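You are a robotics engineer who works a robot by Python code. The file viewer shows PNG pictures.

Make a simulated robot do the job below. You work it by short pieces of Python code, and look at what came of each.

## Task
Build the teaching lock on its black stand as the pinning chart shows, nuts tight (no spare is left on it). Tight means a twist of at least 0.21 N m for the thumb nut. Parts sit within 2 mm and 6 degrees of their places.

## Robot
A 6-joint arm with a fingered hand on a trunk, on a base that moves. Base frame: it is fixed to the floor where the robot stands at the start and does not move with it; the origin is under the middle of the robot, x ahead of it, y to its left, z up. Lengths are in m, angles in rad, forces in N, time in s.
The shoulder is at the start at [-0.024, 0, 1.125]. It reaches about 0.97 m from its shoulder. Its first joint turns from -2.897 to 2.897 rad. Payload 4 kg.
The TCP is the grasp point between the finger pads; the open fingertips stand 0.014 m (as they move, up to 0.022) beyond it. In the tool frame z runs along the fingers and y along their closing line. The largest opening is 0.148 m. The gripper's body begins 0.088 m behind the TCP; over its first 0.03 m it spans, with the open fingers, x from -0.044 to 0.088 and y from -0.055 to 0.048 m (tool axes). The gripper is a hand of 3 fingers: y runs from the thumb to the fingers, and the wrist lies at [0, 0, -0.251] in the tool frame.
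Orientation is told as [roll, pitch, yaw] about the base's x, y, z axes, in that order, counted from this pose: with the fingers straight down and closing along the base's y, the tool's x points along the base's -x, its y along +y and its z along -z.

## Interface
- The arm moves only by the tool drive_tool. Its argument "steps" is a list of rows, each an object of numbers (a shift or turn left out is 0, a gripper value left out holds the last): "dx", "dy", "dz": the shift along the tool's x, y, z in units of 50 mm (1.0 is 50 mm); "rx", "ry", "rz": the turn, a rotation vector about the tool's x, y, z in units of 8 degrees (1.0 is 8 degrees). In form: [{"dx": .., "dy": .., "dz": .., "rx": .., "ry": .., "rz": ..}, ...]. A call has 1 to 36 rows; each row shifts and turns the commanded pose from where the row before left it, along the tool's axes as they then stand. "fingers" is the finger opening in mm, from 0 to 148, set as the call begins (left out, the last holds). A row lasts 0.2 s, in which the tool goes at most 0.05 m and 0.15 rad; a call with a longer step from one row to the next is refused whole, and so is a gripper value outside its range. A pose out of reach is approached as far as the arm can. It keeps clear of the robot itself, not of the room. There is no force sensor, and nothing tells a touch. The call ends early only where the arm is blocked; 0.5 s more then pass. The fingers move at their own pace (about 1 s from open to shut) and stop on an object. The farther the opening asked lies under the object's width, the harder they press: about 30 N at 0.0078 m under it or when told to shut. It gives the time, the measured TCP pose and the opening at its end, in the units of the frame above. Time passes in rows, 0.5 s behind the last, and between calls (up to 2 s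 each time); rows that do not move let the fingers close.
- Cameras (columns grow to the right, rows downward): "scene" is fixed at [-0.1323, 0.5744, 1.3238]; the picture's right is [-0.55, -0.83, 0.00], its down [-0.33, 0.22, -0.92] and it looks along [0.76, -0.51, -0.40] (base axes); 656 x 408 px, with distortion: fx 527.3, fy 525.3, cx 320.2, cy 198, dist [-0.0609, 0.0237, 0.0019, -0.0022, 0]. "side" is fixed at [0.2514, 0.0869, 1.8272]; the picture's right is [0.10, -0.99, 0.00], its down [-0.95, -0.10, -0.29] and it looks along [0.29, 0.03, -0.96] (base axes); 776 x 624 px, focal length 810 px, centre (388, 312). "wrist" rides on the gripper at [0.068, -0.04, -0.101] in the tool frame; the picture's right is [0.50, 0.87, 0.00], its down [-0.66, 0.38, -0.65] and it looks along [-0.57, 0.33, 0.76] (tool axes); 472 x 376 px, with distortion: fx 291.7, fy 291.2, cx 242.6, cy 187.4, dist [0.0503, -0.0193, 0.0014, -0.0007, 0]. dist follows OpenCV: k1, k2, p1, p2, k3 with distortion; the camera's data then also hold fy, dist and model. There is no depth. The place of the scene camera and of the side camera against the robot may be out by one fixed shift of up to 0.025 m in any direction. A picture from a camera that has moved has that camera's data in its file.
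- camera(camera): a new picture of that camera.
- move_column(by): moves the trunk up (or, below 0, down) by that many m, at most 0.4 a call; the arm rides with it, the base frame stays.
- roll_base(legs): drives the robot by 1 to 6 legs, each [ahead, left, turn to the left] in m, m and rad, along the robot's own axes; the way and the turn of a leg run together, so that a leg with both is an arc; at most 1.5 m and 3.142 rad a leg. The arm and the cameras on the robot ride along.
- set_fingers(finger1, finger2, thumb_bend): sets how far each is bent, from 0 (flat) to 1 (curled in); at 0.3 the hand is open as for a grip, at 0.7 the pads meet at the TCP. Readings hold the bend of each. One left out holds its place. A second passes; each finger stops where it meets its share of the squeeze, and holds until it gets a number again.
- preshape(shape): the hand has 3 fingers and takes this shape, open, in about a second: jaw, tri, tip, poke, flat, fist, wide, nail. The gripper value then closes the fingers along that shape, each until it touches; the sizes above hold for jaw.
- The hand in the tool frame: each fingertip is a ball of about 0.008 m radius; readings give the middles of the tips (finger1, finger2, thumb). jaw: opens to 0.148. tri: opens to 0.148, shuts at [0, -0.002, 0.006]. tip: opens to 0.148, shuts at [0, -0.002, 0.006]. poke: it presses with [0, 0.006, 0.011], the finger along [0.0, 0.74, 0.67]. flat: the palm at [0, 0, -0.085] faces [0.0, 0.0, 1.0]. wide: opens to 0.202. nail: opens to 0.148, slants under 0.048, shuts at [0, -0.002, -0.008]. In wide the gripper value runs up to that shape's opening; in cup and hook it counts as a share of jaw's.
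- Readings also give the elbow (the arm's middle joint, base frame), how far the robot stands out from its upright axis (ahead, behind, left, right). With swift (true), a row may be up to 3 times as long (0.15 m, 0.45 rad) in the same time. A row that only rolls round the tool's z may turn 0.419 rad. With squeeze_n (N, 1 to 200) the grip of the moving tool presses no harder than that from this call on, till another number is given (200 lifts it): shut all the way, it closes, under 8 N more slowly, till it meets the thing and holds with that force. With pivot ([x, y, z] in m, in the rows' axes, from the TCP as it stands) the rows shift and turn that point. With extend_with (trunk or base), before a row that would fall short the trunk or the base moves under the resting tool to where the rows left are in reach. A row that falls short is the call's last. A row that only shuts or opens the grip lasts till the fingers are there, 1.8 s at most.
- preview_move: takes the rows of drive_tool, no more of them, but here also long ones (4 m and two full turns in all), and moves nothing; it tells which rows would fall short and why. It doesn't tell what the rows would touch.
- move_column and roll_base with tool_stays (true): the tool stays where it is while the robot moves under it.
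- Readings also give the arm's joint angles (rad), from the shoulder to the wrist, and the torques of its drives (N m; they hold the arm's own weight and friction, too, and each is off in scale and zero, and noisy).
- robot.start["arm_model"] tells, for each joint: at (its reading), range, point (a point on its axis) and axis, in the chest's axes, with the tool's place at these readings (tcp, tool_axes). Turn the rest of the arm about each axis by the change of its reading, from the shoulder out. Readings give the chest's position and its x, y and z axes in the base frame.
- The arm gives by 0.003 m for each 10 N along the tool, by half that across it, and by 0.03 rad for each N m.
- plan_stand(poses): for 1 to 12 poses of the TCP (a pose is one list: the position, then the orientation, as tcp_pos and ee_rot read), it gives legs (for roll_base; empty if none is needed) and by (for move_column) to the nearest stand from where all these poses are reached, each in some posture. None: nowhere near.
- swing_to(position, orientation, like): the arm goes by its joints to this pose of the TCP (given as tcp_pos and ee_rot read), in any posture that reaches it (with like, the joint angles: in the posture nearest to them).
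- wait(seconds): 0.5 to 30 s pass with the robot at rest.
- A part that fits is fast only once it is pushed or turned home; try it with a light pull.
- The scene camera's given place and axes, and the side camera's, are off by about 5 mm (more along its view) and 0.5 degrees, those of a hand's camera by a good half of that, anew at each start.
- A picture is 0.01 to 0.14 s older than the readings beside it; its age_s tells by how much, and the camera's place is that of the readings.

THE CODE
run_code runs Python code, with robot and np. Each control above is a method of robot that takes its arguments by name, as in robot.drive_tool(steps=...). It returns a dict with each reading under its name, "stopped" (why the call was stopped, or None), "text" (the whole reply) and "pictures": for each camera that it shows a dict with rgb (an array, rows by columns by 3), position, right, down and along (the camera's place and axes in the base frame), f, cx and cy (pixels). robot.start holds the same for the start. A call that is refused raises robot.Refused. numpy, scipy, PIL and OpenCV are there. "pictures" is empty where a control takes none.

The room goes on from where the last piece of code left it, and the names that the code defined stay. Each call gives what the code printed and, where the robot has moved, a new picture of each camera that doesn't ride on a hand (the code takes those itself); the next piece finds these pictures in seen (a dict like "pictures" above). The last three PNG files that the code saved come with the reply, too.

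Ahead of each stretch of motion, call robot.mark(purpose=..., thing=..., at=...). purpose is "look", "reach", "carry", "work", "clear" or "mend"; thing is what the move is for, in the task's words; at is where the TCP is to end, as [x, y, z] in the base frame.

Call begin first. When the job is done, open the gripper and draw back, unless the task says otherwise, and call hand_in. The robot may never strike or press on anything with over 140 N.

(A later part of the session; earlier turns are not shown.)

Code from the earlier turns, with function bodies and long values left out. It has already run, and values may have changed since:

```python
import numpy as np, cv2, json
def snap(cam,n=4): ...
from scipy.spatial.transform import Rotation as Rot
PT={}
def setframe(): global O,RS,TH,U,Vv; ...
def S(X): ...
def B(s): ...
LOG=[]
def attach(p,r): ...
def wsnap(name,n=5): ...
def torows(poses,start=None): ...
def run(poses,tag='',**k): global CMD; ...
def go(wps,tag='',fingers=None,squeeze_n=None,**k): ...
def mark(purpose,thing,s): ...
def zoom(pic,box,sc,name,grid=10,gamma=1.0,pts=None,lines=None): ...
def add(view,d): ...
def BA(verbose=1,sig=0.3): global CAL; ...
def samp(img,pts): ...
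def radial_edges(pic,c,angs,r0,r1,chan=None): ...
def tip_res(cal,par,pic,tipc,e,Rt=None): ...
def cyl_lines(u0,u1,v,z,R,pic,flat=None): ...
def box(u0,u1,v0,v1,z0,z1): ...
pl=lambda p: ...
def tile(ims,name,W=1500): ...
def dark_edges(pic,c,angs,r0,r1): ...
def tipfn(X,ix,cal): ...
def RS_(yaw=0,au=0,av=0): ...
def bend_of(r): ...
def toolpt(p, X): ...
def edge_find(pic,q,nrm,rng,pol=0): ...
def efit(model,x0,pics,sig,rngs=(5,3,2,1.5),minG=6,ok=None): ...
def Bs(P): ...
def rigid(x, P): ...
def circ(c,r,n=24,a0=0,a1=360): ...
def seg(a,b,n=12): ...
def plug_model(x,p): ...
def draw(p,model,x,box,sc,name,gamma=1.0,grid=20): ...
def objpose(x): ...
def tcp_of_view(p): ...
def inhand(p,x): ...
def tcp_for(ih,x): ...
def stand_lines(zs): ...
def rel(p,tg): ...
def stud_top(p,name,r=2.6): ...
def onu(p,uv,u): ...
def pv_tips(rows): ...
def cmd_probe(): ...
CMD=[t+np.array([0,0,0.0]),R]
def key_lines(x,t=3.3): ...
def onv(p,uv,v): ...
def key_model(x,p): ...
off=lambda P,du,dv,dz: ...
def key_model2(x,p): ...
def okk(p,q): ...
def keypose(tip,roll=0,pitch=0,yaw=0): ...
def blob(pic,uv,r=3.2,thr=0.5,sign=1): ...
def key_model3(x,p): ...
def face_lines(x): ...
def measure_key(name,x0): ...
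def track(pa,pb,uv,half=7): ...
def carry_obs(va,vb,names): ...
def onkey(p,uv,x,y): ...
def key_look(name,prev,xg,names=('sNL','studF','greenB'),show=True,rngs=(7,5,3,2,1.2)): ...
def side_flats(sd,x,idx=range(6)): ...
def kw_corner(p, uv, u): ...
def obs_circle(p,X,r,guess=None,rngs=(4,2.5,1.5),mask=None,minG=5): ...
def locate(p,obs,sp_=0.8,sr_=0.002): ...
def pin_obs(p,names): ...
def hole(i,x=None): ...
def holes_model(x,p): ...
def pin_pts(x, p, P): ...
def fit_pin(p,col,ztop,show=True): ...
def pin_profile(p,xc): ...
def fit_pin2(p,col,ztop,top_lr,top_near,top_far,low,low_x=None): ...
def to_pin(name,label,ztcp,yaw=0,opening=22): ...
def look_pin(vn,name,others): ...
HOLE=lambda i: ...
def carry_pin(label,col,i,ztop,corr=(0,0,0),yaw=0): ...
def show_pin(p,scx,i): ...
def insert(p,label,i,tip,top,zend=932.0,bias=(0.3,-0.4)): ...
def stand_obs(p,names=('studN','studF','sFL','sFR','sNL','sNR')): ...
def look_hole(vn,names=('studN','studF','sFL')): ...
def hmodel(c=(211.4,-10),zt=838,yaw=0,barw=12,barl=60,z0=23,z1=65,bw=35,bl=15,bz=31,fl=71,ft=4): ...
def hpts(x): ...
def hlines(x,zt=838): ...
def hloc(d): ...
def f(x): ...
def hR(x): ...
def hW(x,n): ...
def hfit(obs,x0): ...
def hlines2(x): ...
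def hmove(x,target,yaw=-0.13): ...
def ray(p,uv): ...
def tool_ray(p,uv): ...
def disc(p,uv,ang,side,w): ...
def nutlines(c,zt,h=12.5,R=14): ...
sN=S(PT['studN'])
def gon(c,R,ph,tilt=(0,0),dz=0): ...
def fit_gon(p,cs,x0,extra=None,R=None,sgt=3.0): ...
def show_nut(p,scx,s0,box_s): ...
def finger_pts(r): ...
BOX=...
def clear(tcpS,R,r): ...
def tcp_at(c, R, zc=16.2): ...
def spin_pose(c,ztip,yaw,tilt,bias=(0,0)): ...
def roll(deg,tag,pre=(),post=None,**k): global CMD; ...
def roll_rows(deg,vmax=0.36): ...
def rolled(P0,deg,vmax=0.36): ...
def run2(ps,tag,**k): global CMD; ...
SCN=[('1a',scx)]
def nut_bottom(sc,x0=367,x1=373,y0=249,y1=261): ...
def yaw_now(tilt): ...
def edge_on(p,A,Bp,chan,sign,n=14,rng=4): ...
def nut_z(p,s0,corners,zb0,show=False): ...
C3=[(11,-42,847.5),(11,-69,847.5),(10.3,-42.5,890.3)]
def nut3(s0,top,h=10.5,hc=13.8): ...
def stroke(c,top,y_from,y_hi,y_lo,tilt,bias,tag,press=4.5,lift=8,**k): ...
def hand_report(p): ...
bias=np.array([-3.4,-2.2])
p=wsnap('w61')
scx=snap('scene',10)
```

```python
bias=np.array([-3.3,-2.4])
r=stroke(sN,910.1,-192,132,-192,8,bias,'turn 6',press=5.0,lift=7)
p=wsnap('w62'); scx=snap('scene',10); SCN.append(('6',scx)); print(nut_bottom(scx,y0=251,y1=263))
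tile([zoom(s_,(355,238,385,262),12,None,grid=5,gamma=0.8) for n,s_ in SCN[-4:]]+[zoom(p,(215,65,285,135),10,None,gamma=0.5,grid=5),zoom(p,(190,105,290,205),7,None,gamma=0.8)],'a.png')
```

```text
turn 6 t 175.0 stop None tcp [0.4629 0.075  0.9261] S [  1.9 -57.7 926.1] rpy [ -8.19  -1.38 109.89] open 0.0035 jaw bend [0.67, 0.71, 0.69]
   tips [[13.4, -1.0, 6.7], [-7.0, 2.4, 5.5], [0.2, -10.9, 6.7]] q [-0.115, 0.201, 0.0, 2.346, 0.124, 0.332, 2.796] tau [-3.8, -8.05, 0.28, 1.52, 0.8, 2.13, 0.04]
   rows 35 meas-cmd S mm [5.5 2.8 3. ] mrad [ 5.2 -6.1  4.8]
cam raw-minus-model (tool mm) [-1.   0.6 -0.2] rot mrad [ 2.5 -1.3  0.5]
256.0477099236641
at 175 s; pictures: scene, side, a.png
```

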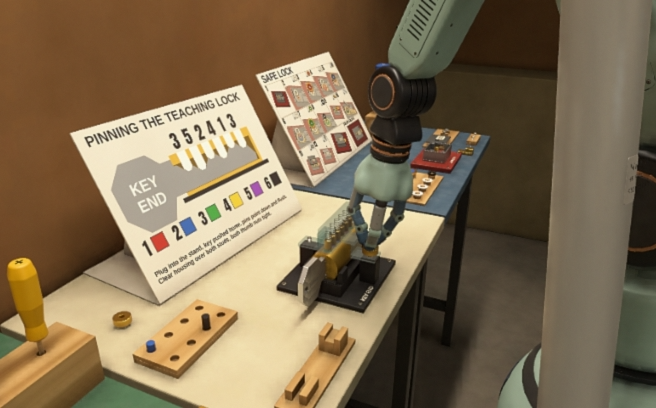

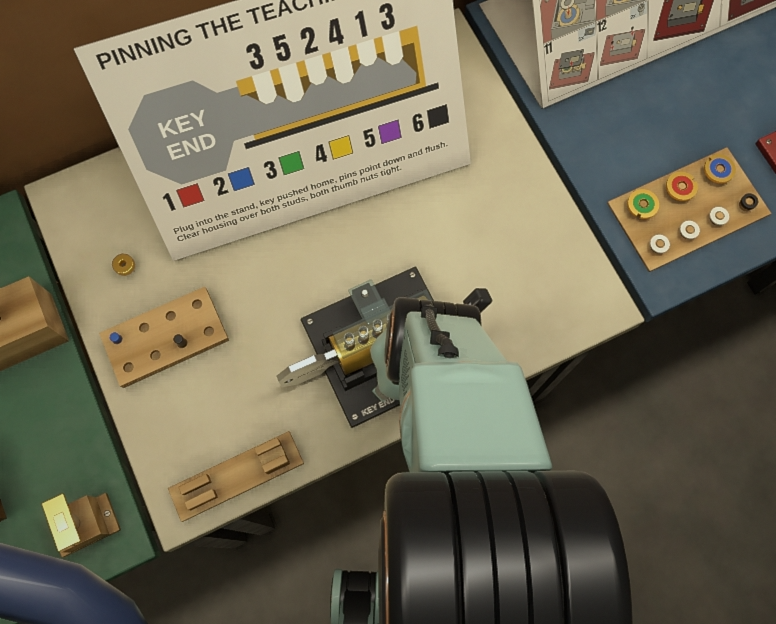

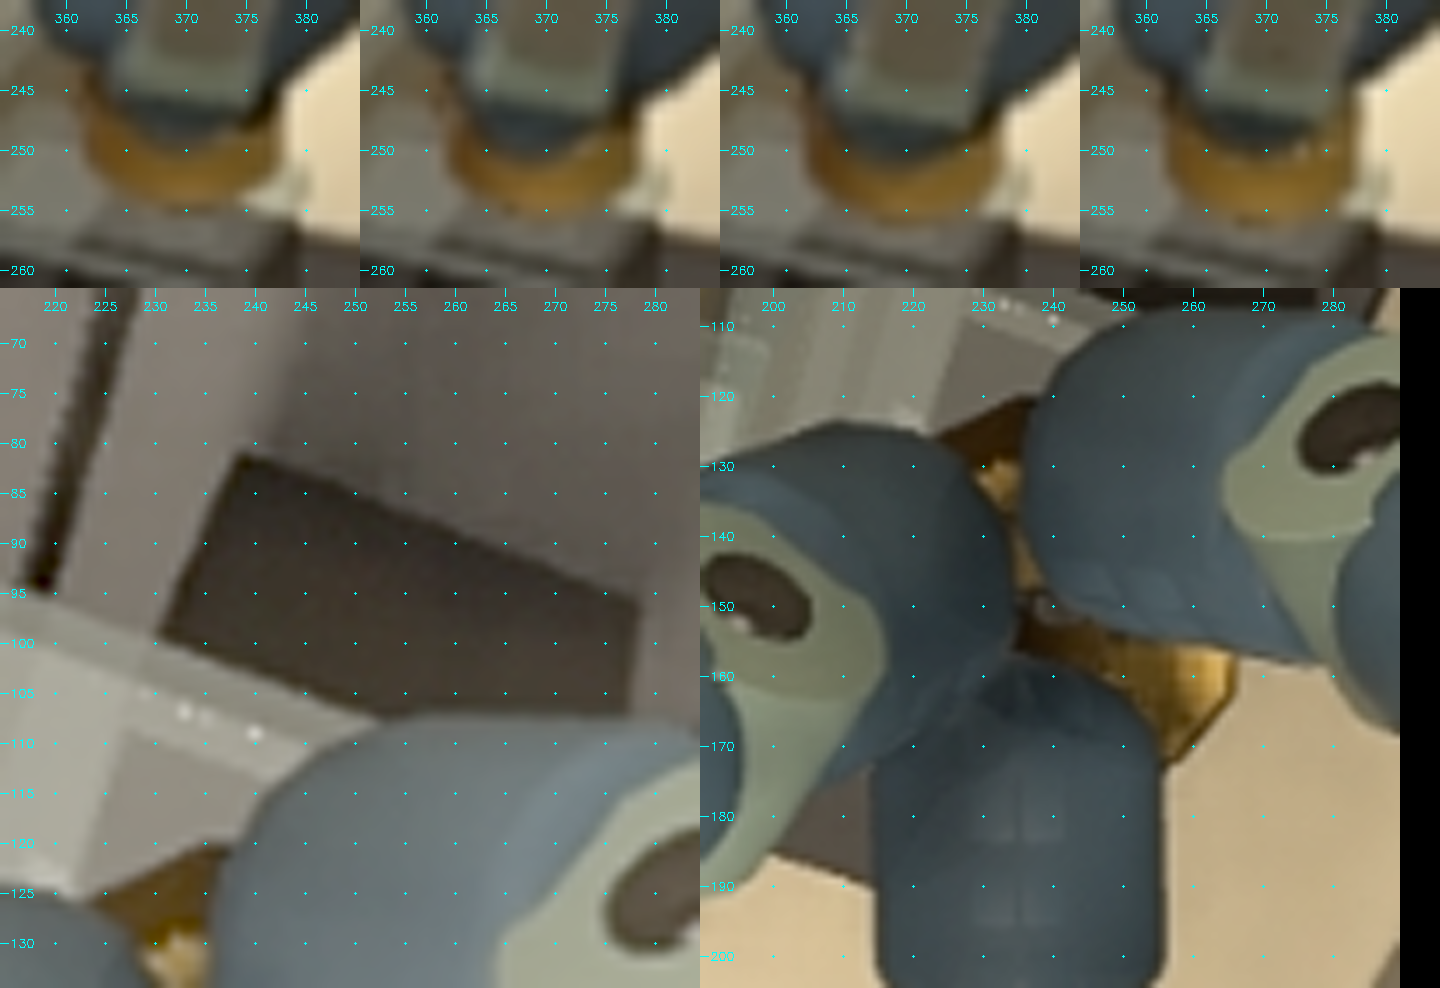

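```python
bias=np.array([-2.8,-1.6])
mark('work','thumb nut',(sN[0],sN[1],915))
Pa=spin_pose(sN,913,-192,8,bias); Pu=spin_pose(sN,917,-192,7,bias)
back=rolled(Pu,-70,0.41)
ps=[Pa,Pu]+back+[spin_pose(sN,917,-118,5,bias),spin_pose(sN,917,-116,3,bias)]
r=run2(ps,'wind back')
p=wsnap('w63'); scx=snap('scene',10); SCN.append(('6b',scx)); print(nut_bottom(scx,y0=251,y1=263))
show_nut(p,scx,sN,(340,205,400,270))
```

```text
wind back t 177.0 stop None tcp [0.4613 0.0787 0.937 ] S [ -2.1 -57.2 937. ] rpy [  -1.32    2.81 -174.69] open 0.0041 jaw bend [0.69, 0.69, 0.69]
   tips [[8.5, 5.2, 5.6], [-9.0, 5.1, 6.7], [0.0, -9.9, 6.6]] q [-0.147, 0.208, 0.0, 2.276, 0.002, 0.478, 1.618] tau [-0.65, -11.99, -0.21, -4.9, -0.08, 0.02, 0.02]
   rows 8 meas-cmd S mm [1.  1.  1.8] mrad [ 1.8 -0.8 -2.8]
cam raw-minus-model (tool mm) [-0.7  0.4  0.2] rot mrad [ 1.2  2.9 -1.5]
255.84188741721854
at 177 s; pictures: scene, side, a.png
```

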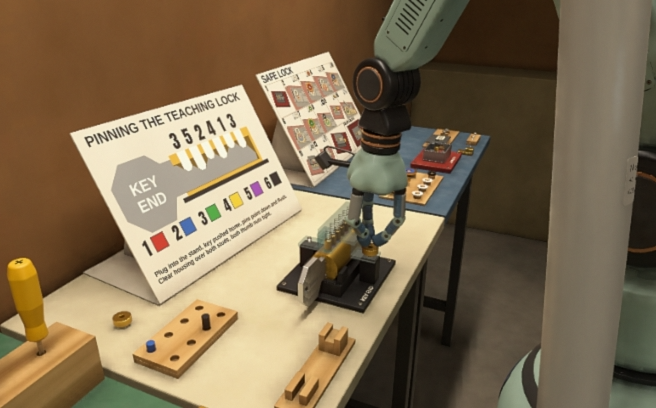

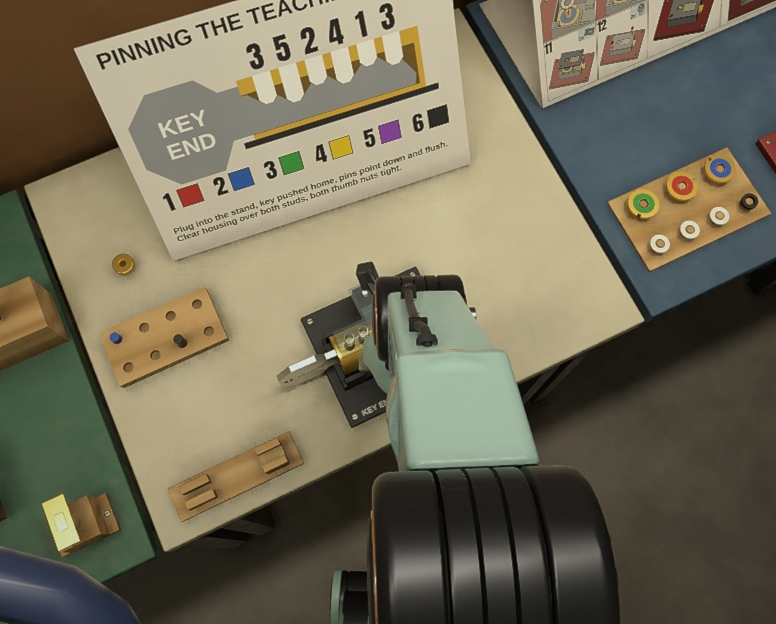

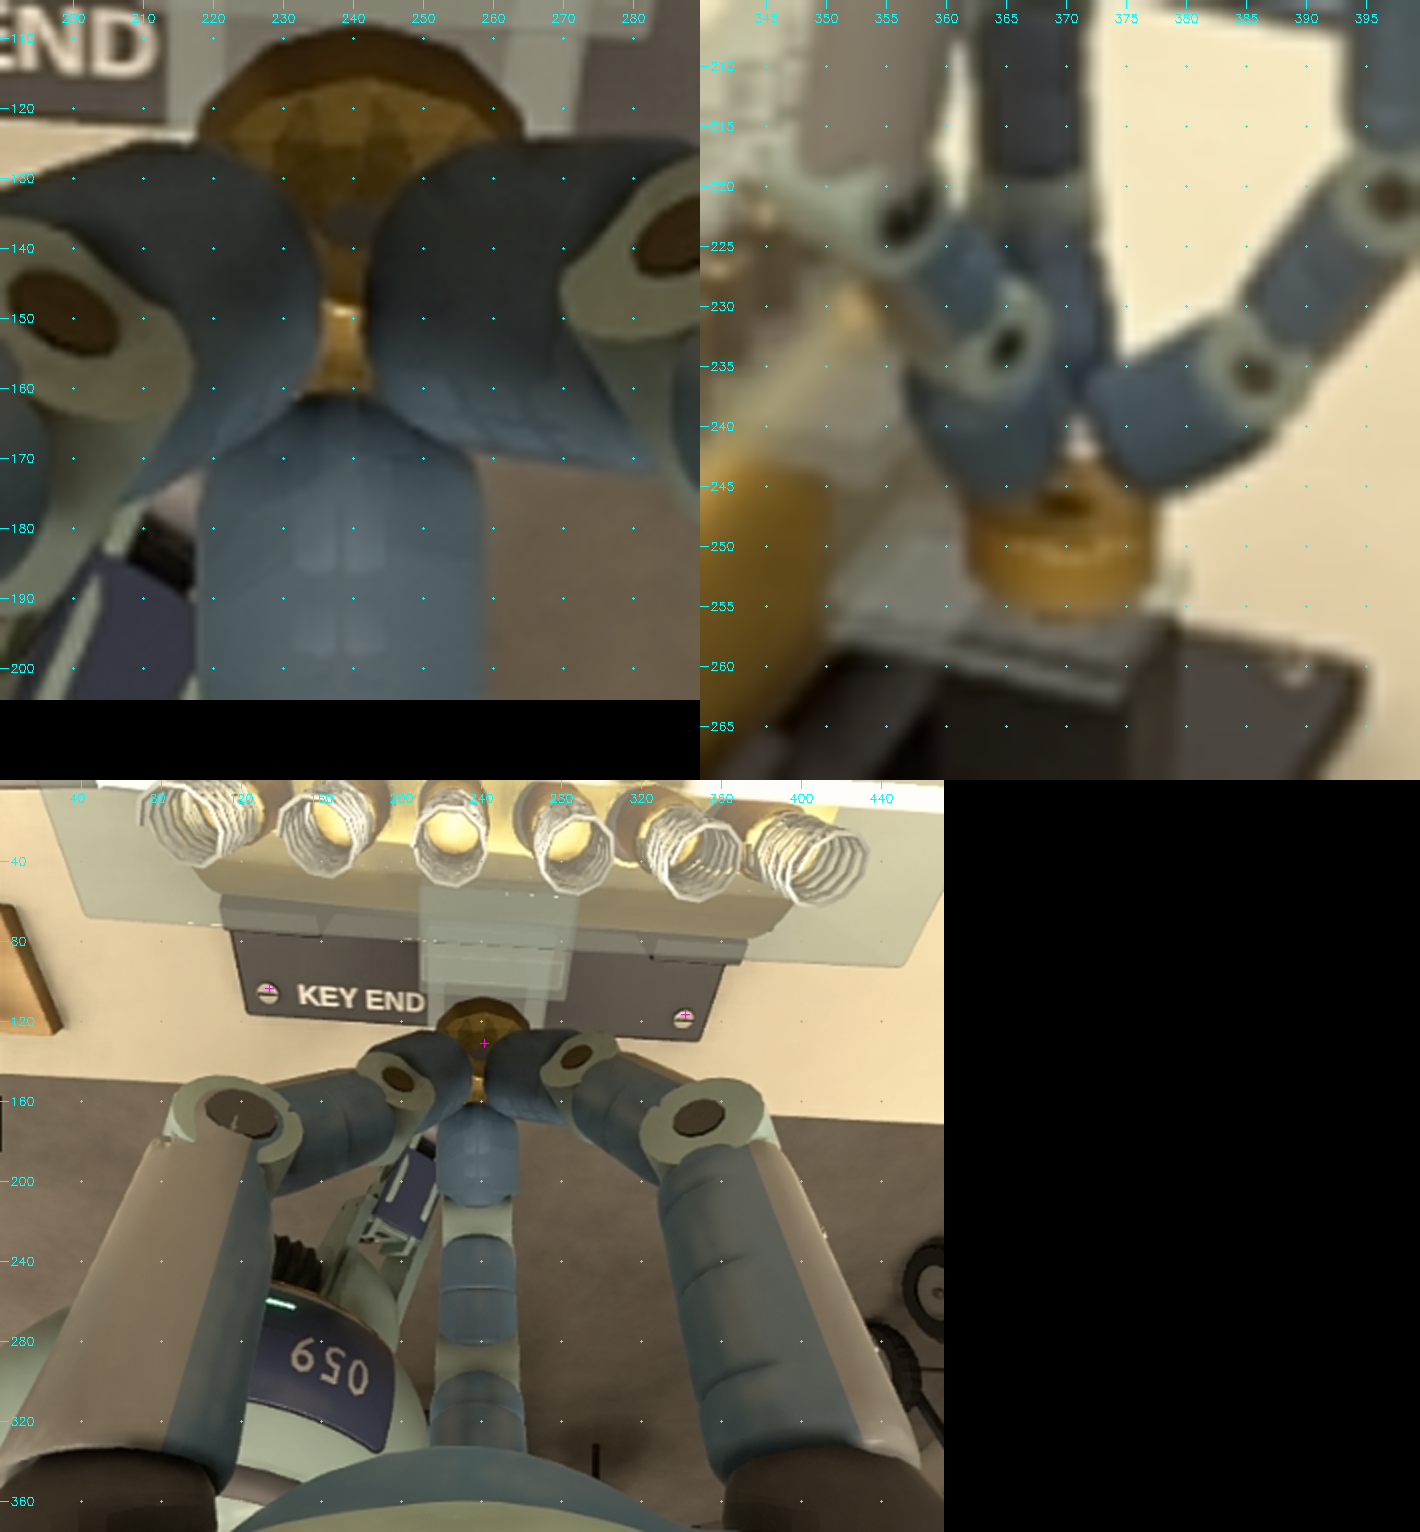

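```python
o={}
for n in ('sNL','sNR'):
    c,r_,e,k=obs_circle(p,PT[n],3.4,None,rngs=(4,3,2,1.2)); print(n,np.round(c,1),r_,e,k); o[n]=c
locate(p,o,sp_=1.5); c=hand_report(p)
cs4=[(241.8,115.5),(254,118.5),(228,117.8)]
xn=fit_gon(p,cs4,[sN[0],sN[1],909.8,13.77],extra=lambda x:(x[:2]-sN[:2])/0.1,R=13.77,sgt=0.1)
for y in (-114,-116,-120,-130,-136,-140):
    print(y,[clear(S(spin_pose(sN,896.8,y,t_)[0]),RS_(y,t_),r_) for t_,r_ in ((3,24.5),(3,19))])
```

```text
sNL [133.2 104.7] 2.444418265901259 0.35585988600767987 40
sNR [341.9 117.9] 2.411554326161368 0.39988965647068575 40
locate res 0.05 true tcp [ -1.59 -56.64 936.24] true-cmd [1.45 1.46 1.06] rot [ 1.9 -0.8 -2.5]
tip centre [ -1.57 -55.67 918.26] cmd [ -3.04 -57.16 917.2 ]
nut [ -0.25 -55.58 912.2   13.74  32.27   0.     0.  ] rms 0.85
-114 [{'bridge': (0.7, 'dist'), 'bar': (5.1, 'kn'), 'flange': (3.0, 'dist')}, {'bridge': (0.5, 'dist'), 'bar': (6.9, 'kn'), 'flange': (2.1, 'dist')}]
-116 [{'bridge': (1.7, 'dist'), 'bar': (6.5, 'kn'), 'flange': (3.2, 'dist')}, {'bridge': (1.5, 'dist'), 'bar': (8.3, 'kn'), 'flange': (2.1, 'dist')}]
-120 [{'bridge': (3.5, 'dist'), 'bar': (8.8, 'kn'), 'flange': (3.5, 'dist')}, {'bridge': (3.3, 'dist'), 'bar': (10.4, 'kn'), 'flange': (2.1, 'dist')}]
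-130 [{'bridge': (-0.8, 'dist'), 'bar': (1.5, 'kn'), 'flange': (2.9, 'dist')}, {'bridge': (-1.0, 'dist'), 'bar': (3.5, 'kn'), 'flange': (2.0, 'dist')}]
-136 [{'bridge': (-3.7, 'dist'), 'bar': (-2.3, 'kn'), 'flange': (2.6, 'dist')}, {'bridge': (-3.7, 'dist'), 'bar': (-0.2, 'kn'), 'flange': (1.8, 'dist')}]
-140 [{'bridge': (-5.6, 'dist'), 'bar': (-4.6, 'kn'), 'flange': (2.6, 'dist')}, {'bridge': (-5.4, 'dist'), 'bar': (-2.4, 'kn'), 'flange': (1.7, 'dist')}]
at 177 s; pictures: none, as the robot has not moved
```

```python
bias=np.array([-1.5,-1.6])
ps=[spin_pose(sN,z,y,3,bias) for z,y in ((917,-117),(916,-117),(912,-117),(906,-116),(900,-115),(896.3,-114))]
r=run2(ps,'round rim',fingers=33.0)
p=wsnap('w64'); scx=snap('scene',6)
show_nut(p,scx,sN,(340,205,400,270))
def screws(p,names):
    o={}
    for n in names:
        c,r_,e,k=obs_circle(p,PT[n],3.4,None,rngs=(4,3,2,1.2)); o[n]=c
    locate(p,o,sp_=1.5)
screws(p,('sNL','sNR')); hand_report(p)
```

```text
round rim t 178.4 stop None tcp [0.4634 0.0772 0.9146] S [  0.3 -56.1 914.6] rpy [  -1.38    2.58 -172.8 ] open 0.0322 jaw bend [0.61, 0.61, 0.62]
   tips [[21.2, 11.6, 6.3], [-20.8, 11.9, 5.8], [-0.2, -23.9, 6.5]] q [-0.14, 0.264, 0.0, 2.279, 0.009, 0.421, 1.573] tau [-0.05, -13.6, -0.14, -4.38, 0.03, -0.14, -0.04]
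   rows 6 meas-cmd S mm [2.  2.  0.1] mrad [-1.5  3.6 -4.6]
cam raw-minus-model (tool mm) [-2.9 -1.3  1.5] rot mrad [ 0.2  3.5 -0.7]
locate res 0.08 true tcp [  0.74 -54.64 915.21] true-cmd [2.48 3.46 0.74] rot [-1.3  3.9 -3.9]
tip centre [  0.68 -53.73 897.24] cmd [ -1.74 -57.16 896.5 ]
at 178 s; pictures: scene, side, a.png
```

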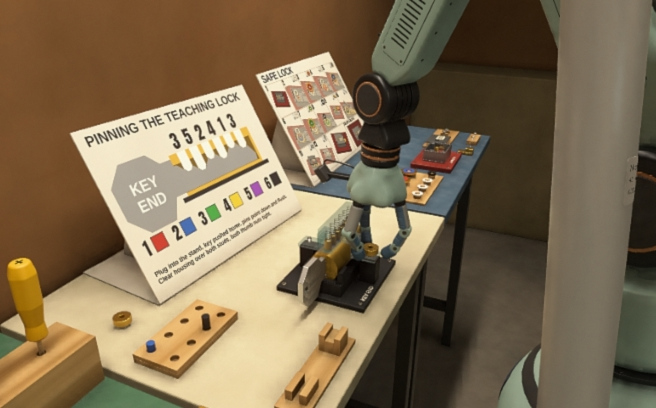

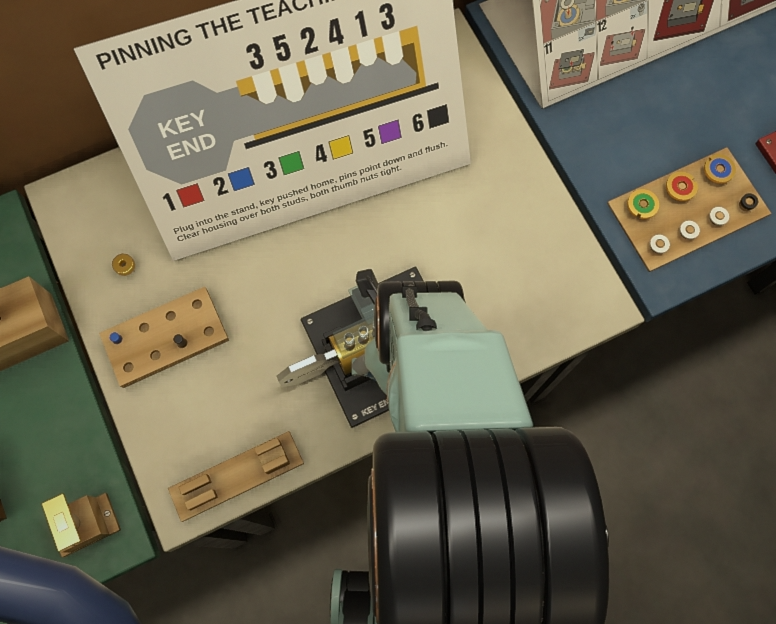

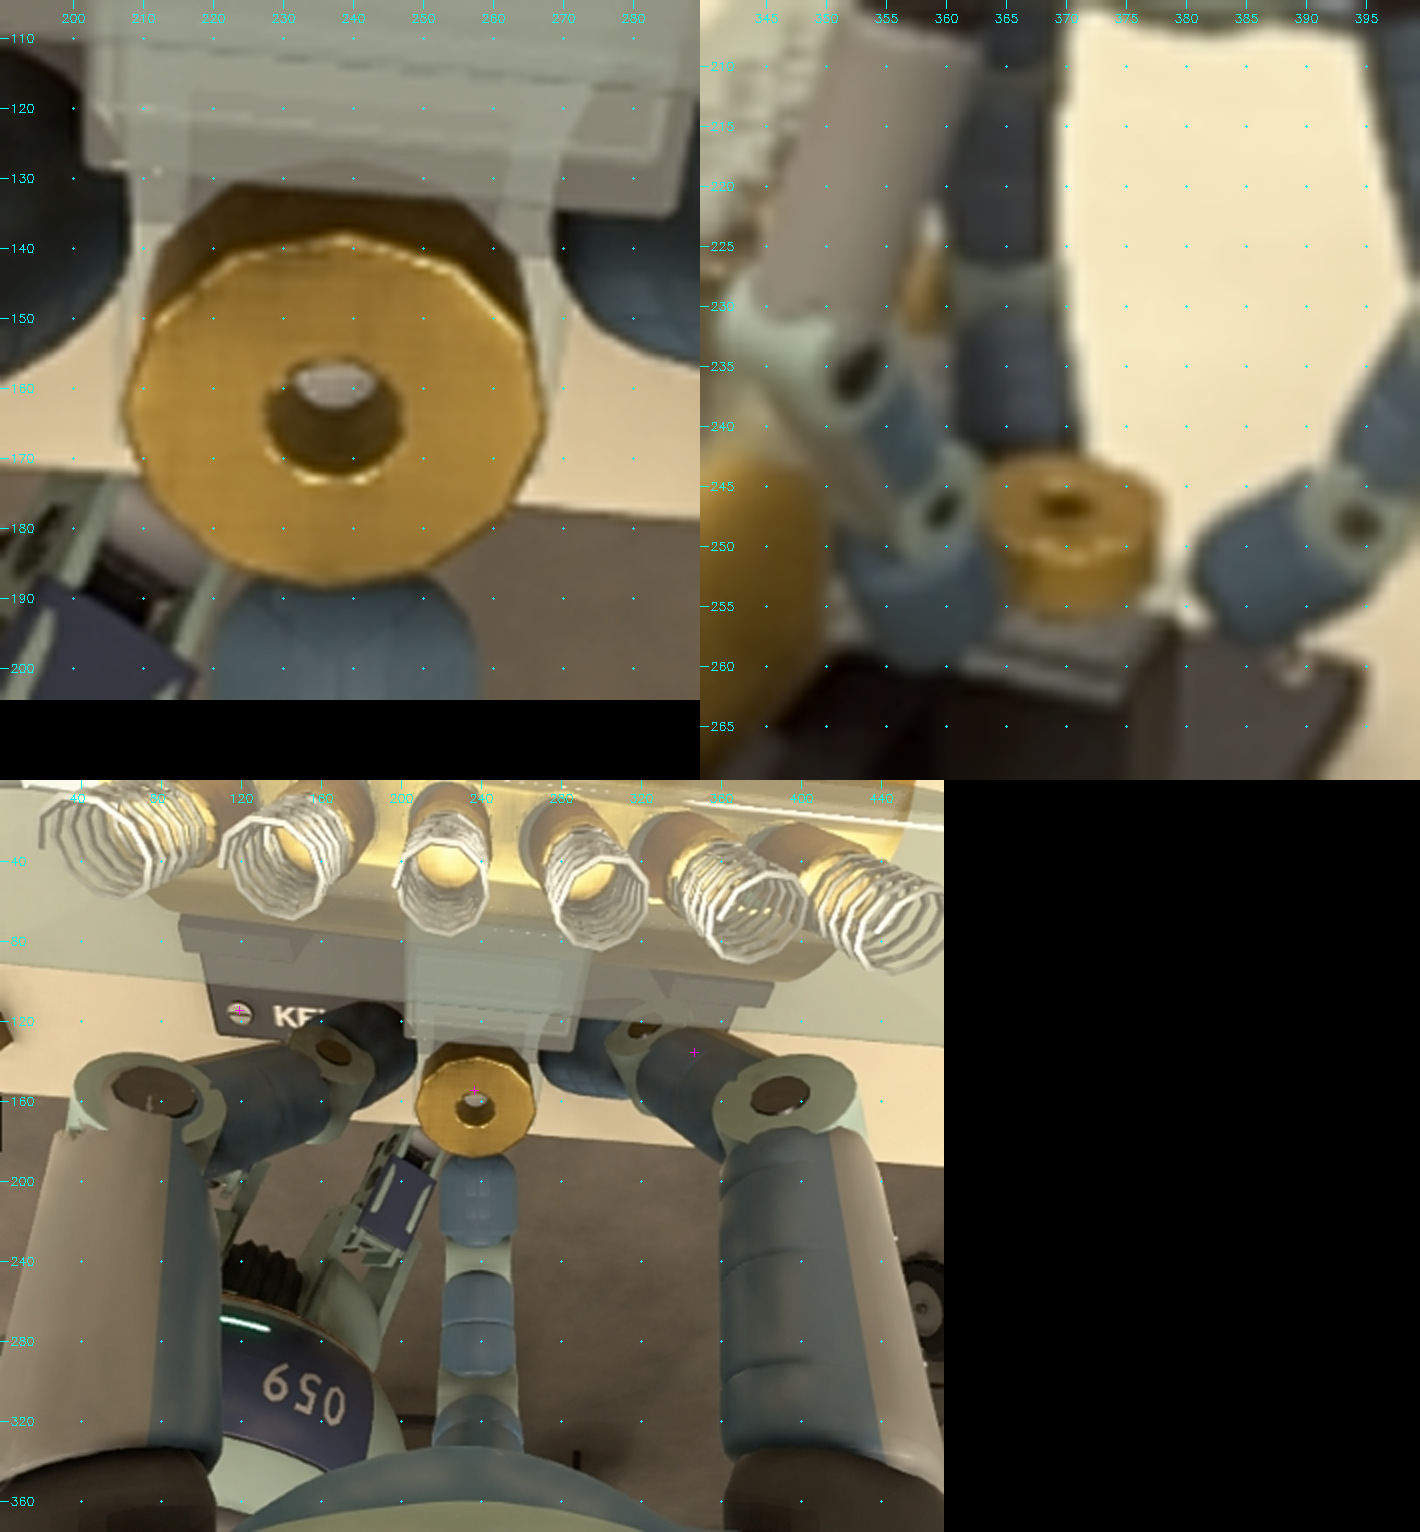

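```python
cs5=[(238.5,138),(253.8,141.8),(264.3,151.5),(267.7,164),(263,176.5),(252,185.3),(236.5,188.7),(221.5,185),(210.5,175),(206.8,162),(211.3,149.8),(223,140.8)]
p.pop('d',None); x64=fit_gon(p,cs5,[sN[0],sN[1],909.8,13.77],R=13.77,sgt=0.3); print(toolpt(p,B(x64[:3])))
P0_=(CMD[0].copy(),CMD[1].copy()); P1=off(P0_,0,-0.8,0)
def tw(P,deg): return (P[0].copy(),P[1]@Rot.from_rotvec([0,0,np.radians(deg)]).as_matrix())
r=run2([P0_,P1,tw(P1,4),tw(P1,8),tw(P1,12)],'tighten a',fingers=0.0,squeeze_n=30.0)
p=wsnap('w65',3); scx=snap('scene',3)
show_nut(p,scx,sN,(340,205,400,270))
```

```text
nut [  0.17 -56.36 910.5   13.77   3.39  -0.02   0.05] rms 0.66
[-0.4279  0.0672  4.0866]
tighten a t 180.5 stop None tcp [0.4608 0.077  0.9129] S [ -0.9 -58.5 912.9] rpy [ -1.6    2.46 176.01] open 0.0219 jaw bend [0.65, 0.66, 0.64]
   tips [[16.4, 8.2, 5.1], [-14.0, 10.2, 5.2], [0.1, -17.6, 6.1]] q [-0.143, 0.264, 0.0, 2.285, 0.005, 0.412, 1.777] tau [1.51, -13.8, 0.01, -3.59, -0.61, -0.09, 0.06]
   rows 5 meas-cmd S mm [ 0.8  0.4 -1.6] mrad [-1.1 -2.6  9.5]
cam raw-minus-model (tool mm) [ 1.4 -0.1 -2.3] rot mrad [ 3.1 -1.9  0.5]
at 180 s; pictures: scene, side, a.png
```

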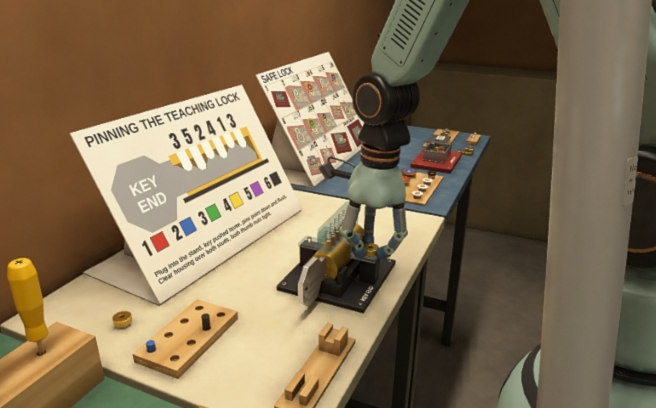

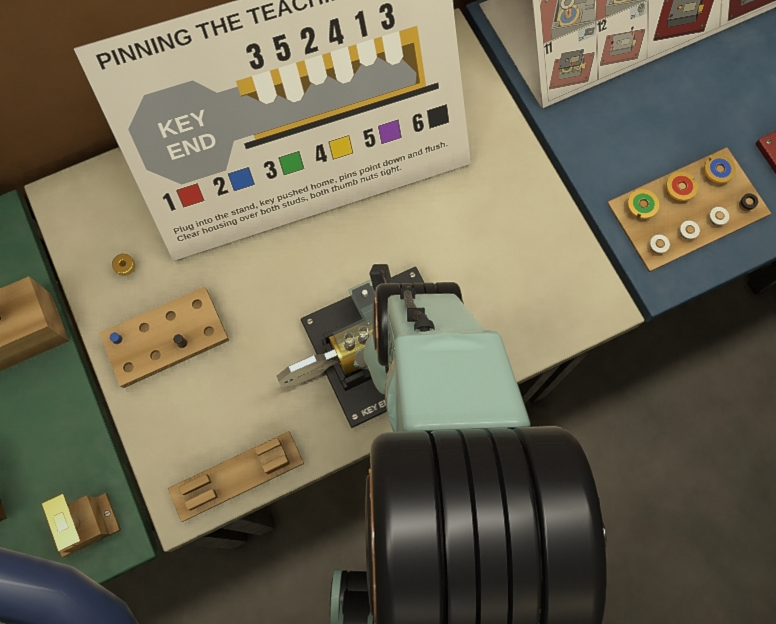

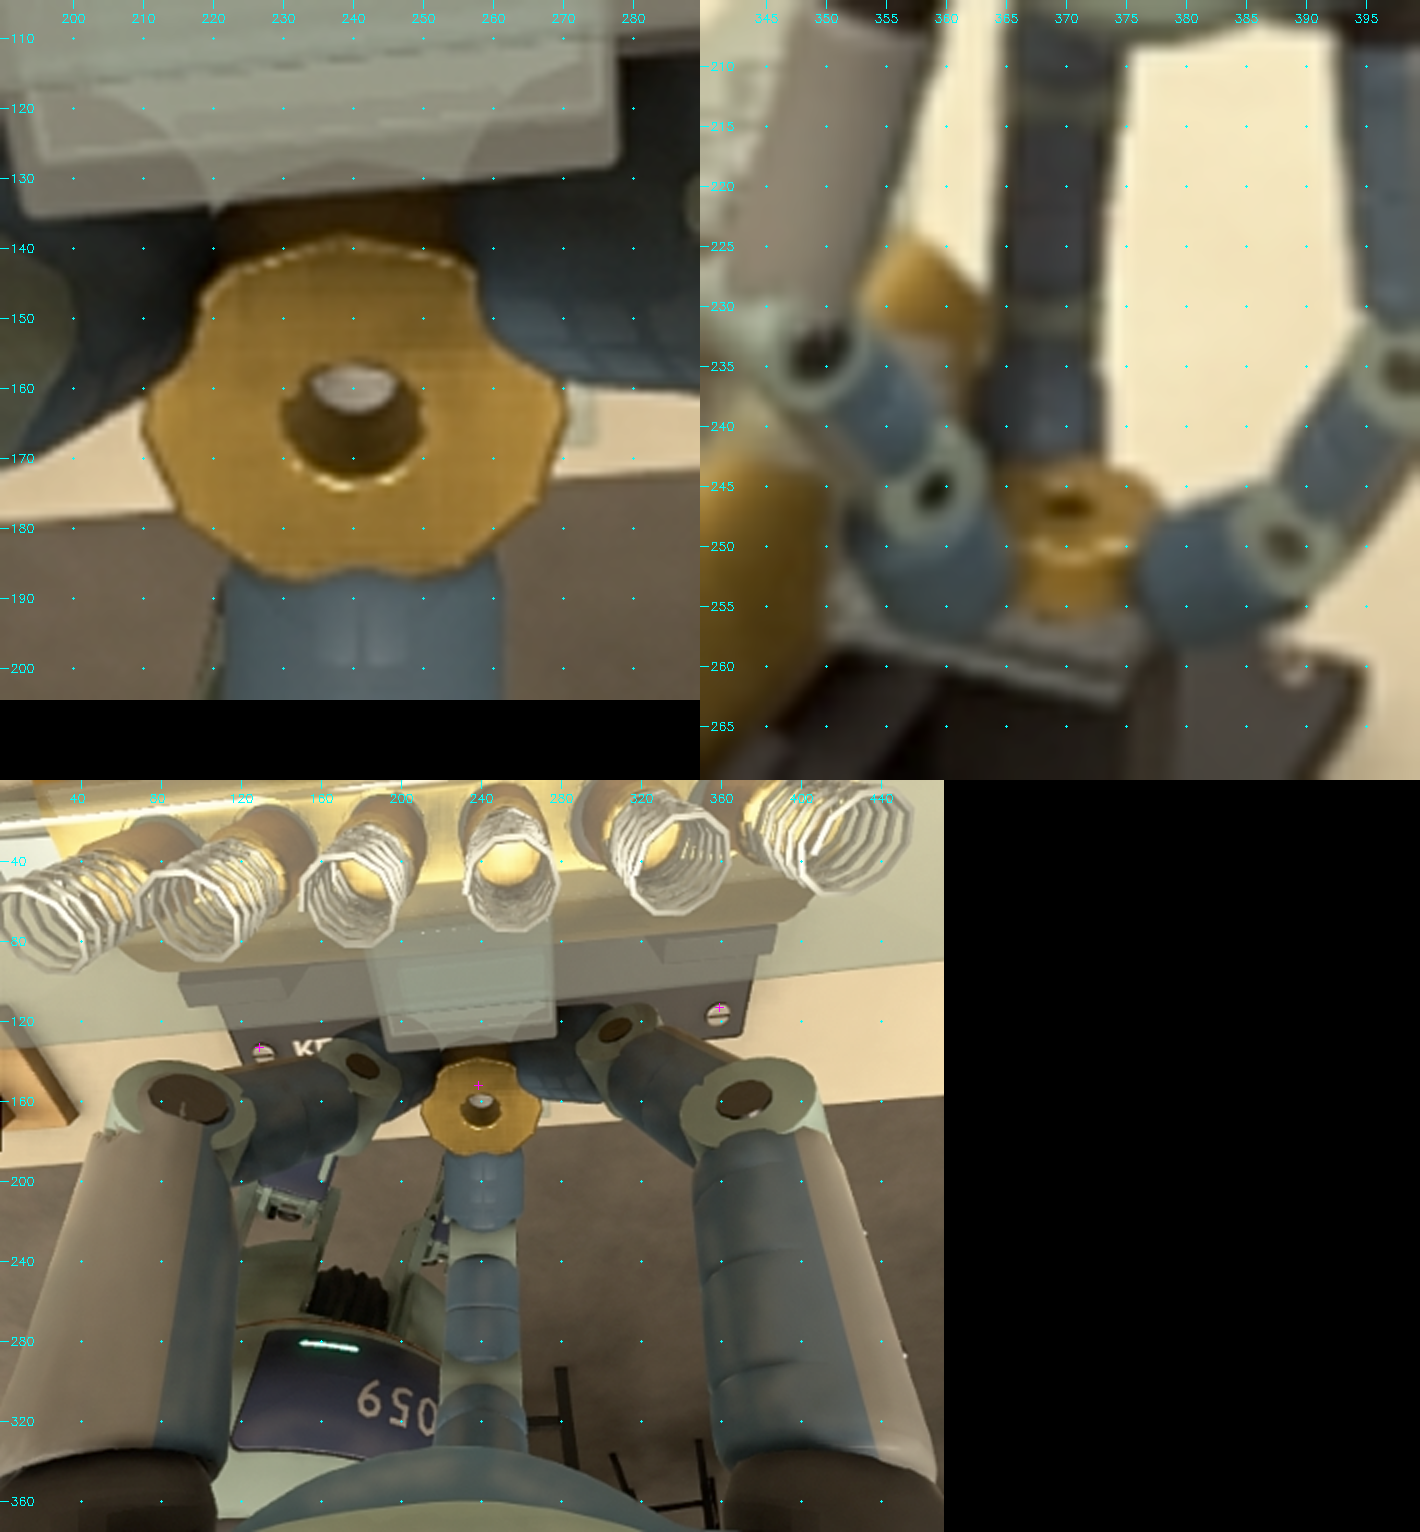

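```python
def tq(n=5):
    T_=[]
    for k in range(n):
        r=robot.wait(seconds=0.5); T_.append(r['joint torques'])
    T_=np.array(T_); print('tau7',T_[:,6],'mean',np.round(T_.mean(0),3),'tips',np.round(np.array(r['fingertips'])*1000,1).tolist(),'q7',r['joint angles'][6]); return T_[:,6].mean()
tq(4)
free=[r_['joint torques'][6] for t_,r_ in LOG if any(k in t_ for k in('to ','hover','over','off rim','wind','round','down'))]
print(np.mean(free),np.std(free),len(free))
for t_,r_ in LOG[-32:]: print(t_,r_['joint angles'][6],r_['joint torques'][6])
```

```text
tau7 [0.06 0.07 0.07 0.12] mean [  1.748 -13.177   0.085  -3.91   -0.448   0.092   0.08 ] tips [[15.5, 9.0, 4.8], [-14.5, 8.9, 4.8], [0.1, -17.6, 6.1]] q7 1.777
-0.004285714285714285 0.03871402213932417 35
to yellow 0.405 -0.02
yellow pin 4 over hole 4 -0.328 0.0
yellow pin 4 into hole -0.328 0.03
to red 0.398 0.05
red pin 1 over hole 5 -0.37 0.04
red pin 1 into hole -0.37 0.01
to greenA 0.171 -0.05
green pin 3 over hole 6 -0.417 0.05
green pin 3 into hole -0.414 -0.05
to housing 0.792 0.0
grip housing 0.791 -0.02
housing over studs -0.305 -0.01
level housing -0.145 -0.03
housing down -0.138 -0.01
centre housing -0.131 -0.05
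seat housing -0.131 0.0
to nutN -0.646 0.04
nut over near stud -2.452 0.01
nut onto stud -2.445 -0.02
nut to thread -2.445 0.05
off rim -2.449 -0.06
tips on nut -2.515 -0.05
turn 1a -0.407 0.04
turn 1b 2.716 0.08
turn 2 2.899 0.0
turn 3 2.845 0.03
turn 4 2.843 0.03
turn 5 2.806 -0.06
turn 6 2.796 0.04
wind back 1.618 0.02
round rim 1.573 -0.04
tighten a 1.777 0.06
at 182 s; pictures: scene, side
```

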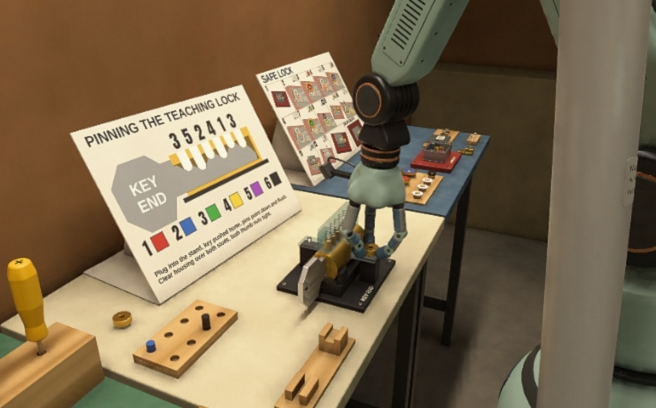

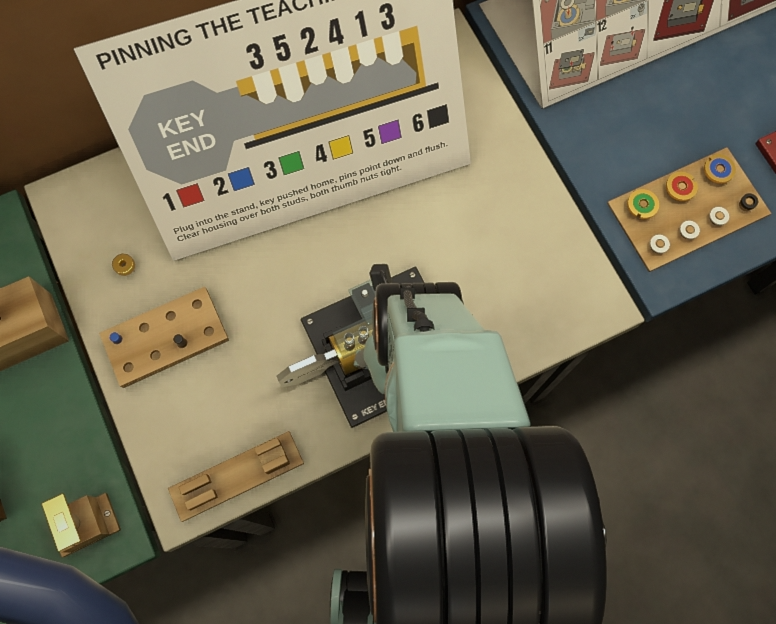

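```python
def finger_pts3(rs):
    Ps=[finger_pts(r_) for r_ in rs]; n=len(Ps[0][0])//3
    return np.vstack([Ps[k][0][k*n:(k+1)*n] for k in range(3)]),Ps[0][1],[('f1','f2','th')[i//n]+Ps[0][2][i] for i in range(3*n)]
def clear3(P0,rs):
    P,rad,nm=finger_pts3(rs); X=P@(RS.T@P0[1]).T+S(P0[0]); res={}
    for k,(lo,hi) in BOX.items():
        d=np.linalg.norm(np.maximum(0,np.maximum(np.array(lo)-X,X-np.array(hi))),axis=1)-rad; res[k]=(round(float(d.min()),1),nm[d.argmin()])
    return res
def off_pose(c,ztip,ysym,th,e,tilt,bias,out=-1):
    """hand set e mm outward of the nut's axis, swung by th (deg, anticlockwise) about that axis"""
    a=np.radians(th); d=e*out*np.array([-np.sin(a),np.cos(a)])
    return spin_pose(np.array(c[:2])+d,ztip,ysym+th,tilt*-out,bias)
for e in (6,9,11):
    rt=e/2+np.sqrt(19**2-0.75*e*e)
    print('e',e,round(rt,1))
    for th in (30,25,20,15,-15,-20,-25,-30):
        P=off_pose(sN,897,-120,th,e,3,(0,0)); print('  ',th,clear3(P,(rt,19-e,rt)),'open',clear3(P,(rt+4,rt+4,rt+4)))
```

```text
e 6 21.3
   30 {'bridge': (-6.0, 'f1dist'), 'bar': (-1.9, 'f1kn'), 'flange': (1.6, 'f2dist')} open {'bridge': (-5.7, 'f1dist'), 'bar': (-3.6, 'f1kn'), 'flange': (2.9, 'f1dist')}
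   25 {'bridge': (-3.5, 'f1dist'), 'bar': (0.6, 'f1kn'), 'flange': (1.9, 'f2dist')} open {'bridge': (-3.3, 'f1dist'), 'bar': (-1.2, 'f1kn'), 'flange': (2.9, 'f1dist')}
   20 {'bridge': (-1.1, 'f1dist'), 'bar': (3.3, 'f1kn'), 'flange': (2.1, 'f2dist')} open {'bridge': (-0.9, 'f1dist'), 'bar': (1.6, 'f1kn'), 'flange': (3.0, 'f1dist')}
   15 {'bridge': (1.4, 'f1dist'), 'bar': (6.2, 'f1kn'), 'flange': (2.3, 'f2dist')} open {'bridge': (1.6, 'f1dist'), 'bar': (4.7, 'f1kn'), 'flange': (3.3, 'f1dist')}
   -15 {'bridge': (2.0, 'thdist'), 'bar': (5.3, 'thkn'), 'flange': (2.3, 'f2dist')} open {'bridge': (1.9, 'thdist'), 'bar': (3.7, 'thkn'), 'flange': (3.4, 'thdist')}
   -20 {'bridge': (-0.3, 'thdist'), 'bar': (2.2, 'thkn'), 'flange': (2.1, 'f2dist')} open {'bridge': (-0.6, 'thdist'), 'bar': (0.6, 'thkn'), 'flange': (3.2, 'thdist')}
   -25 {'bridge': (-2.5, 'thdist'), 'bar': (-0.6, 'thkn'), 'flange': (1.9, 'f2dist')} open {'bridge': (-3.0, 'thdist'), 'bar': (-2.3, 'thkn'), 'flange': (3.0, 'thdist')}
   -30 {'bridge': (-4.6, 'thdist'), 'bar': (-3.0, 'thkn'), 'flange': (1.6, 'f2dist')} open {'bridge': (-5.4, 'thdist'), 'bar': (-4.7, 'thkn'), 'flange': (2.9, 'thdist')}
e 9 21.8
   30 {'bridge': (-3.4, 'f1dist'), 'bar': (0.4, 'f1kn'), 'flange': (1.8, 'f2dist')} open {'bridge': (-3.1, 'f1dist'), 'bar': (-1.4, 'f1kn'), 'flange': (3.1, 'f1dist')}
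   25 {'bridge': (-0.9, 'f1dist'), 'bar': (3.0, 'f1kn'), 'flange': (2.0, 'f2dist')} open {'bridge': (-0.7, 'f1dist'), 'bar': (1.2, 'f1kn'), 'flange': (3.2, 'f1dist')}
   20 {'bridge': (1.5, 'f1dist'), 'bar': (5.8, 'f1kn'), 'flange': (2.2, 'f2dist')} open {'bridge': (1.7, 'f1dist'), 'bar': (4.1, 'f1kn'), 'flange': (3.4, 'f1dist')}
   15 {'bridge': (3.9, 'f1dist'), 'bar': (8.9, 'f1kn'), 'flange': (2.5, 'f2dist')} open {'bridge': (4.1, 'f1dist'), 'bar': (7.3, 'f1kn'), 'flange': (3.7, 'f1dist')}
   -15 {'bridge': (4.7, 'thdist'), 'bar': (7.9, 'thkn'), 'flange': (2.5, 'f2dist')} open {'bridge': (4.4, 'thdist'), 'bar': (6.3, 'thkn'), 'flange': (3.9, 'thdist')}
   -20 {'bridge': (2.5, 'thdist'), 'bar': (4.8, 'thkn'), 'flange': (2.2, 'f2dist')} open {'bridge': (2.0, 'thdist'), 'bar': (3.1, 'thkn'), 'flange': (3.6, 'thdist')}
   -25 {'bridge': (0.2, 'thdist'), 'bar': (1.9, 'thkn'), 'flange': (2.0, 'f2dist')} open {'bridge': (-0.4, 'thdist'), 'bar': (0.1, 'thkn'), 'flange': (3.3, 'thdist')}
   -30 {'bridge': (-2.0, 'thdist'), 'bar': (-0.8, 'thkn'), 'flange': (1.8, 'f2dist')} open {'bridge': (-2.8, 'thdist'), 'bar': (-2.5, 'thkn'), 'flange': (3.1, 'thdist')}
e 11 21.9
   30 {'bridge': (-1.7, 'f1dist'), 'bar': (2.0, 'f1kn'), 'flange': (1.8, 'thdist')} open {'bridge': (-1.5, 'f1dist'), 'bar': (0.2, 'f1kn'), 'flange': (3.0, 'thdist')}
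   25 {'bridge': (0.8, 'f1dist'), 'bar': (4.7, 'f1kn'), 'flange': (2.0, 'thdist')} open {'bridge': (0.9, 'f1dist'), 'bar': (2.9, 'f1kn'), 'flange': (3.4, 'thdist')}
   20 {'bridge': (3.2, 'f1dist'), 'bar': (7.6, 'f1kn'), 'flange': (2.3, 'thdist')} open {'bridge': (3.4, 'f1dist'), 'bar': (5.9, 'f1kn'), 'flange': (3.7, 'f1dist')}
   15 {'bridge': (5.6, 'f1dist'), 'bar': (10.8, 'f1kn'), 'flange': (2.5, 'thdist')} open {'bridge': (5.8, 'f1dist'), 'bar': (9.2, 'f1kn'), 'flange': (3.9, 'f1dist')}
   -15 {'bridge': (6.6, 'thdist'), 'bar': (9.8, 'thkn'), 'flange': (2.4, 'f1dist')} open {'bridge': (6.1, 'thdist'), 'bar': (8.2, 'thkn'), 'flange': (3.9, 'f1dist')}
   -20 {'bridge': (4.4, 'thdist'), 'bar': (6.6, 'thkn'), 'flange': (2.2, 'f1dist')} open {'bridge': (3.7, 'thdist'), 'bar': (4.9, 'thkn'), 'flange': (3.6, 'f1dist')}
   -25 {'bridge': (2.2, 'thdist'), 'bar': (3.6, 'thkn'), 'flange': (2.0, 'f1dist')} open {'bridge': (1.3, 'thdist'), 'bar': (1.8, 'thkn'), 'flange': (3.2, 'f1dist')}
   -30 {'bridge': (-0.0, 'thdist'), 'bar': (0.9, 'thkn'), 'flange': (1.8, 'f1dist')} open {'bridge': (-1.1, 'thdist'), 'bar': (-1.0, 'thkn'), 'flange': (2.8, 'f1dist')}
at 182 s; pictures: none, as the robot has not moved
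```

```python
bias=np.array([-1.6,-2.0])
ps=[off_pose(sN,896.8,-120,th,e,3,bias) for th,e in ((-6,1),(-5,4),(0,7.5),(7,9),(14,9),(20,9))]
r=run2(ps,'regrip',fingers=40.0)
p=wsnap('w66',4); scx=snap('scene',4)
show_nut(p,scx,sN,(340,205,400,270))
```

```text
regrip t 184.8 stop None tcp [0.456  0.0706 0.9148] S [  2.1 -65.9 914.8] rpy [  -0.63    3.04 -158.37] open 0.0403 jaw bend [0.59, 0.6, 0.59]
   tips [[24.9, 14.3, 6.0], [-24.1, 13.4, 5.4], [-0.2, -28.5, 6.4]] q [-0.124, 0.248, 0.0, 2.306, 0.019, 0.407, 1.297] tau [-0.2, -13.46, 0.15, -4.36, 0.03, 0.0, 0.04]
   rows 6 meas-cmd S mm [ 0.8  1.1 -0.2] mrad [1.7 1.6 2.7]
cam raw-minus-model (tool mm) [-1.  -1.  -1.1] rot mrad [-1.5  0.9  1.3]
at 185 s; pictures: scene, side, a.png
```

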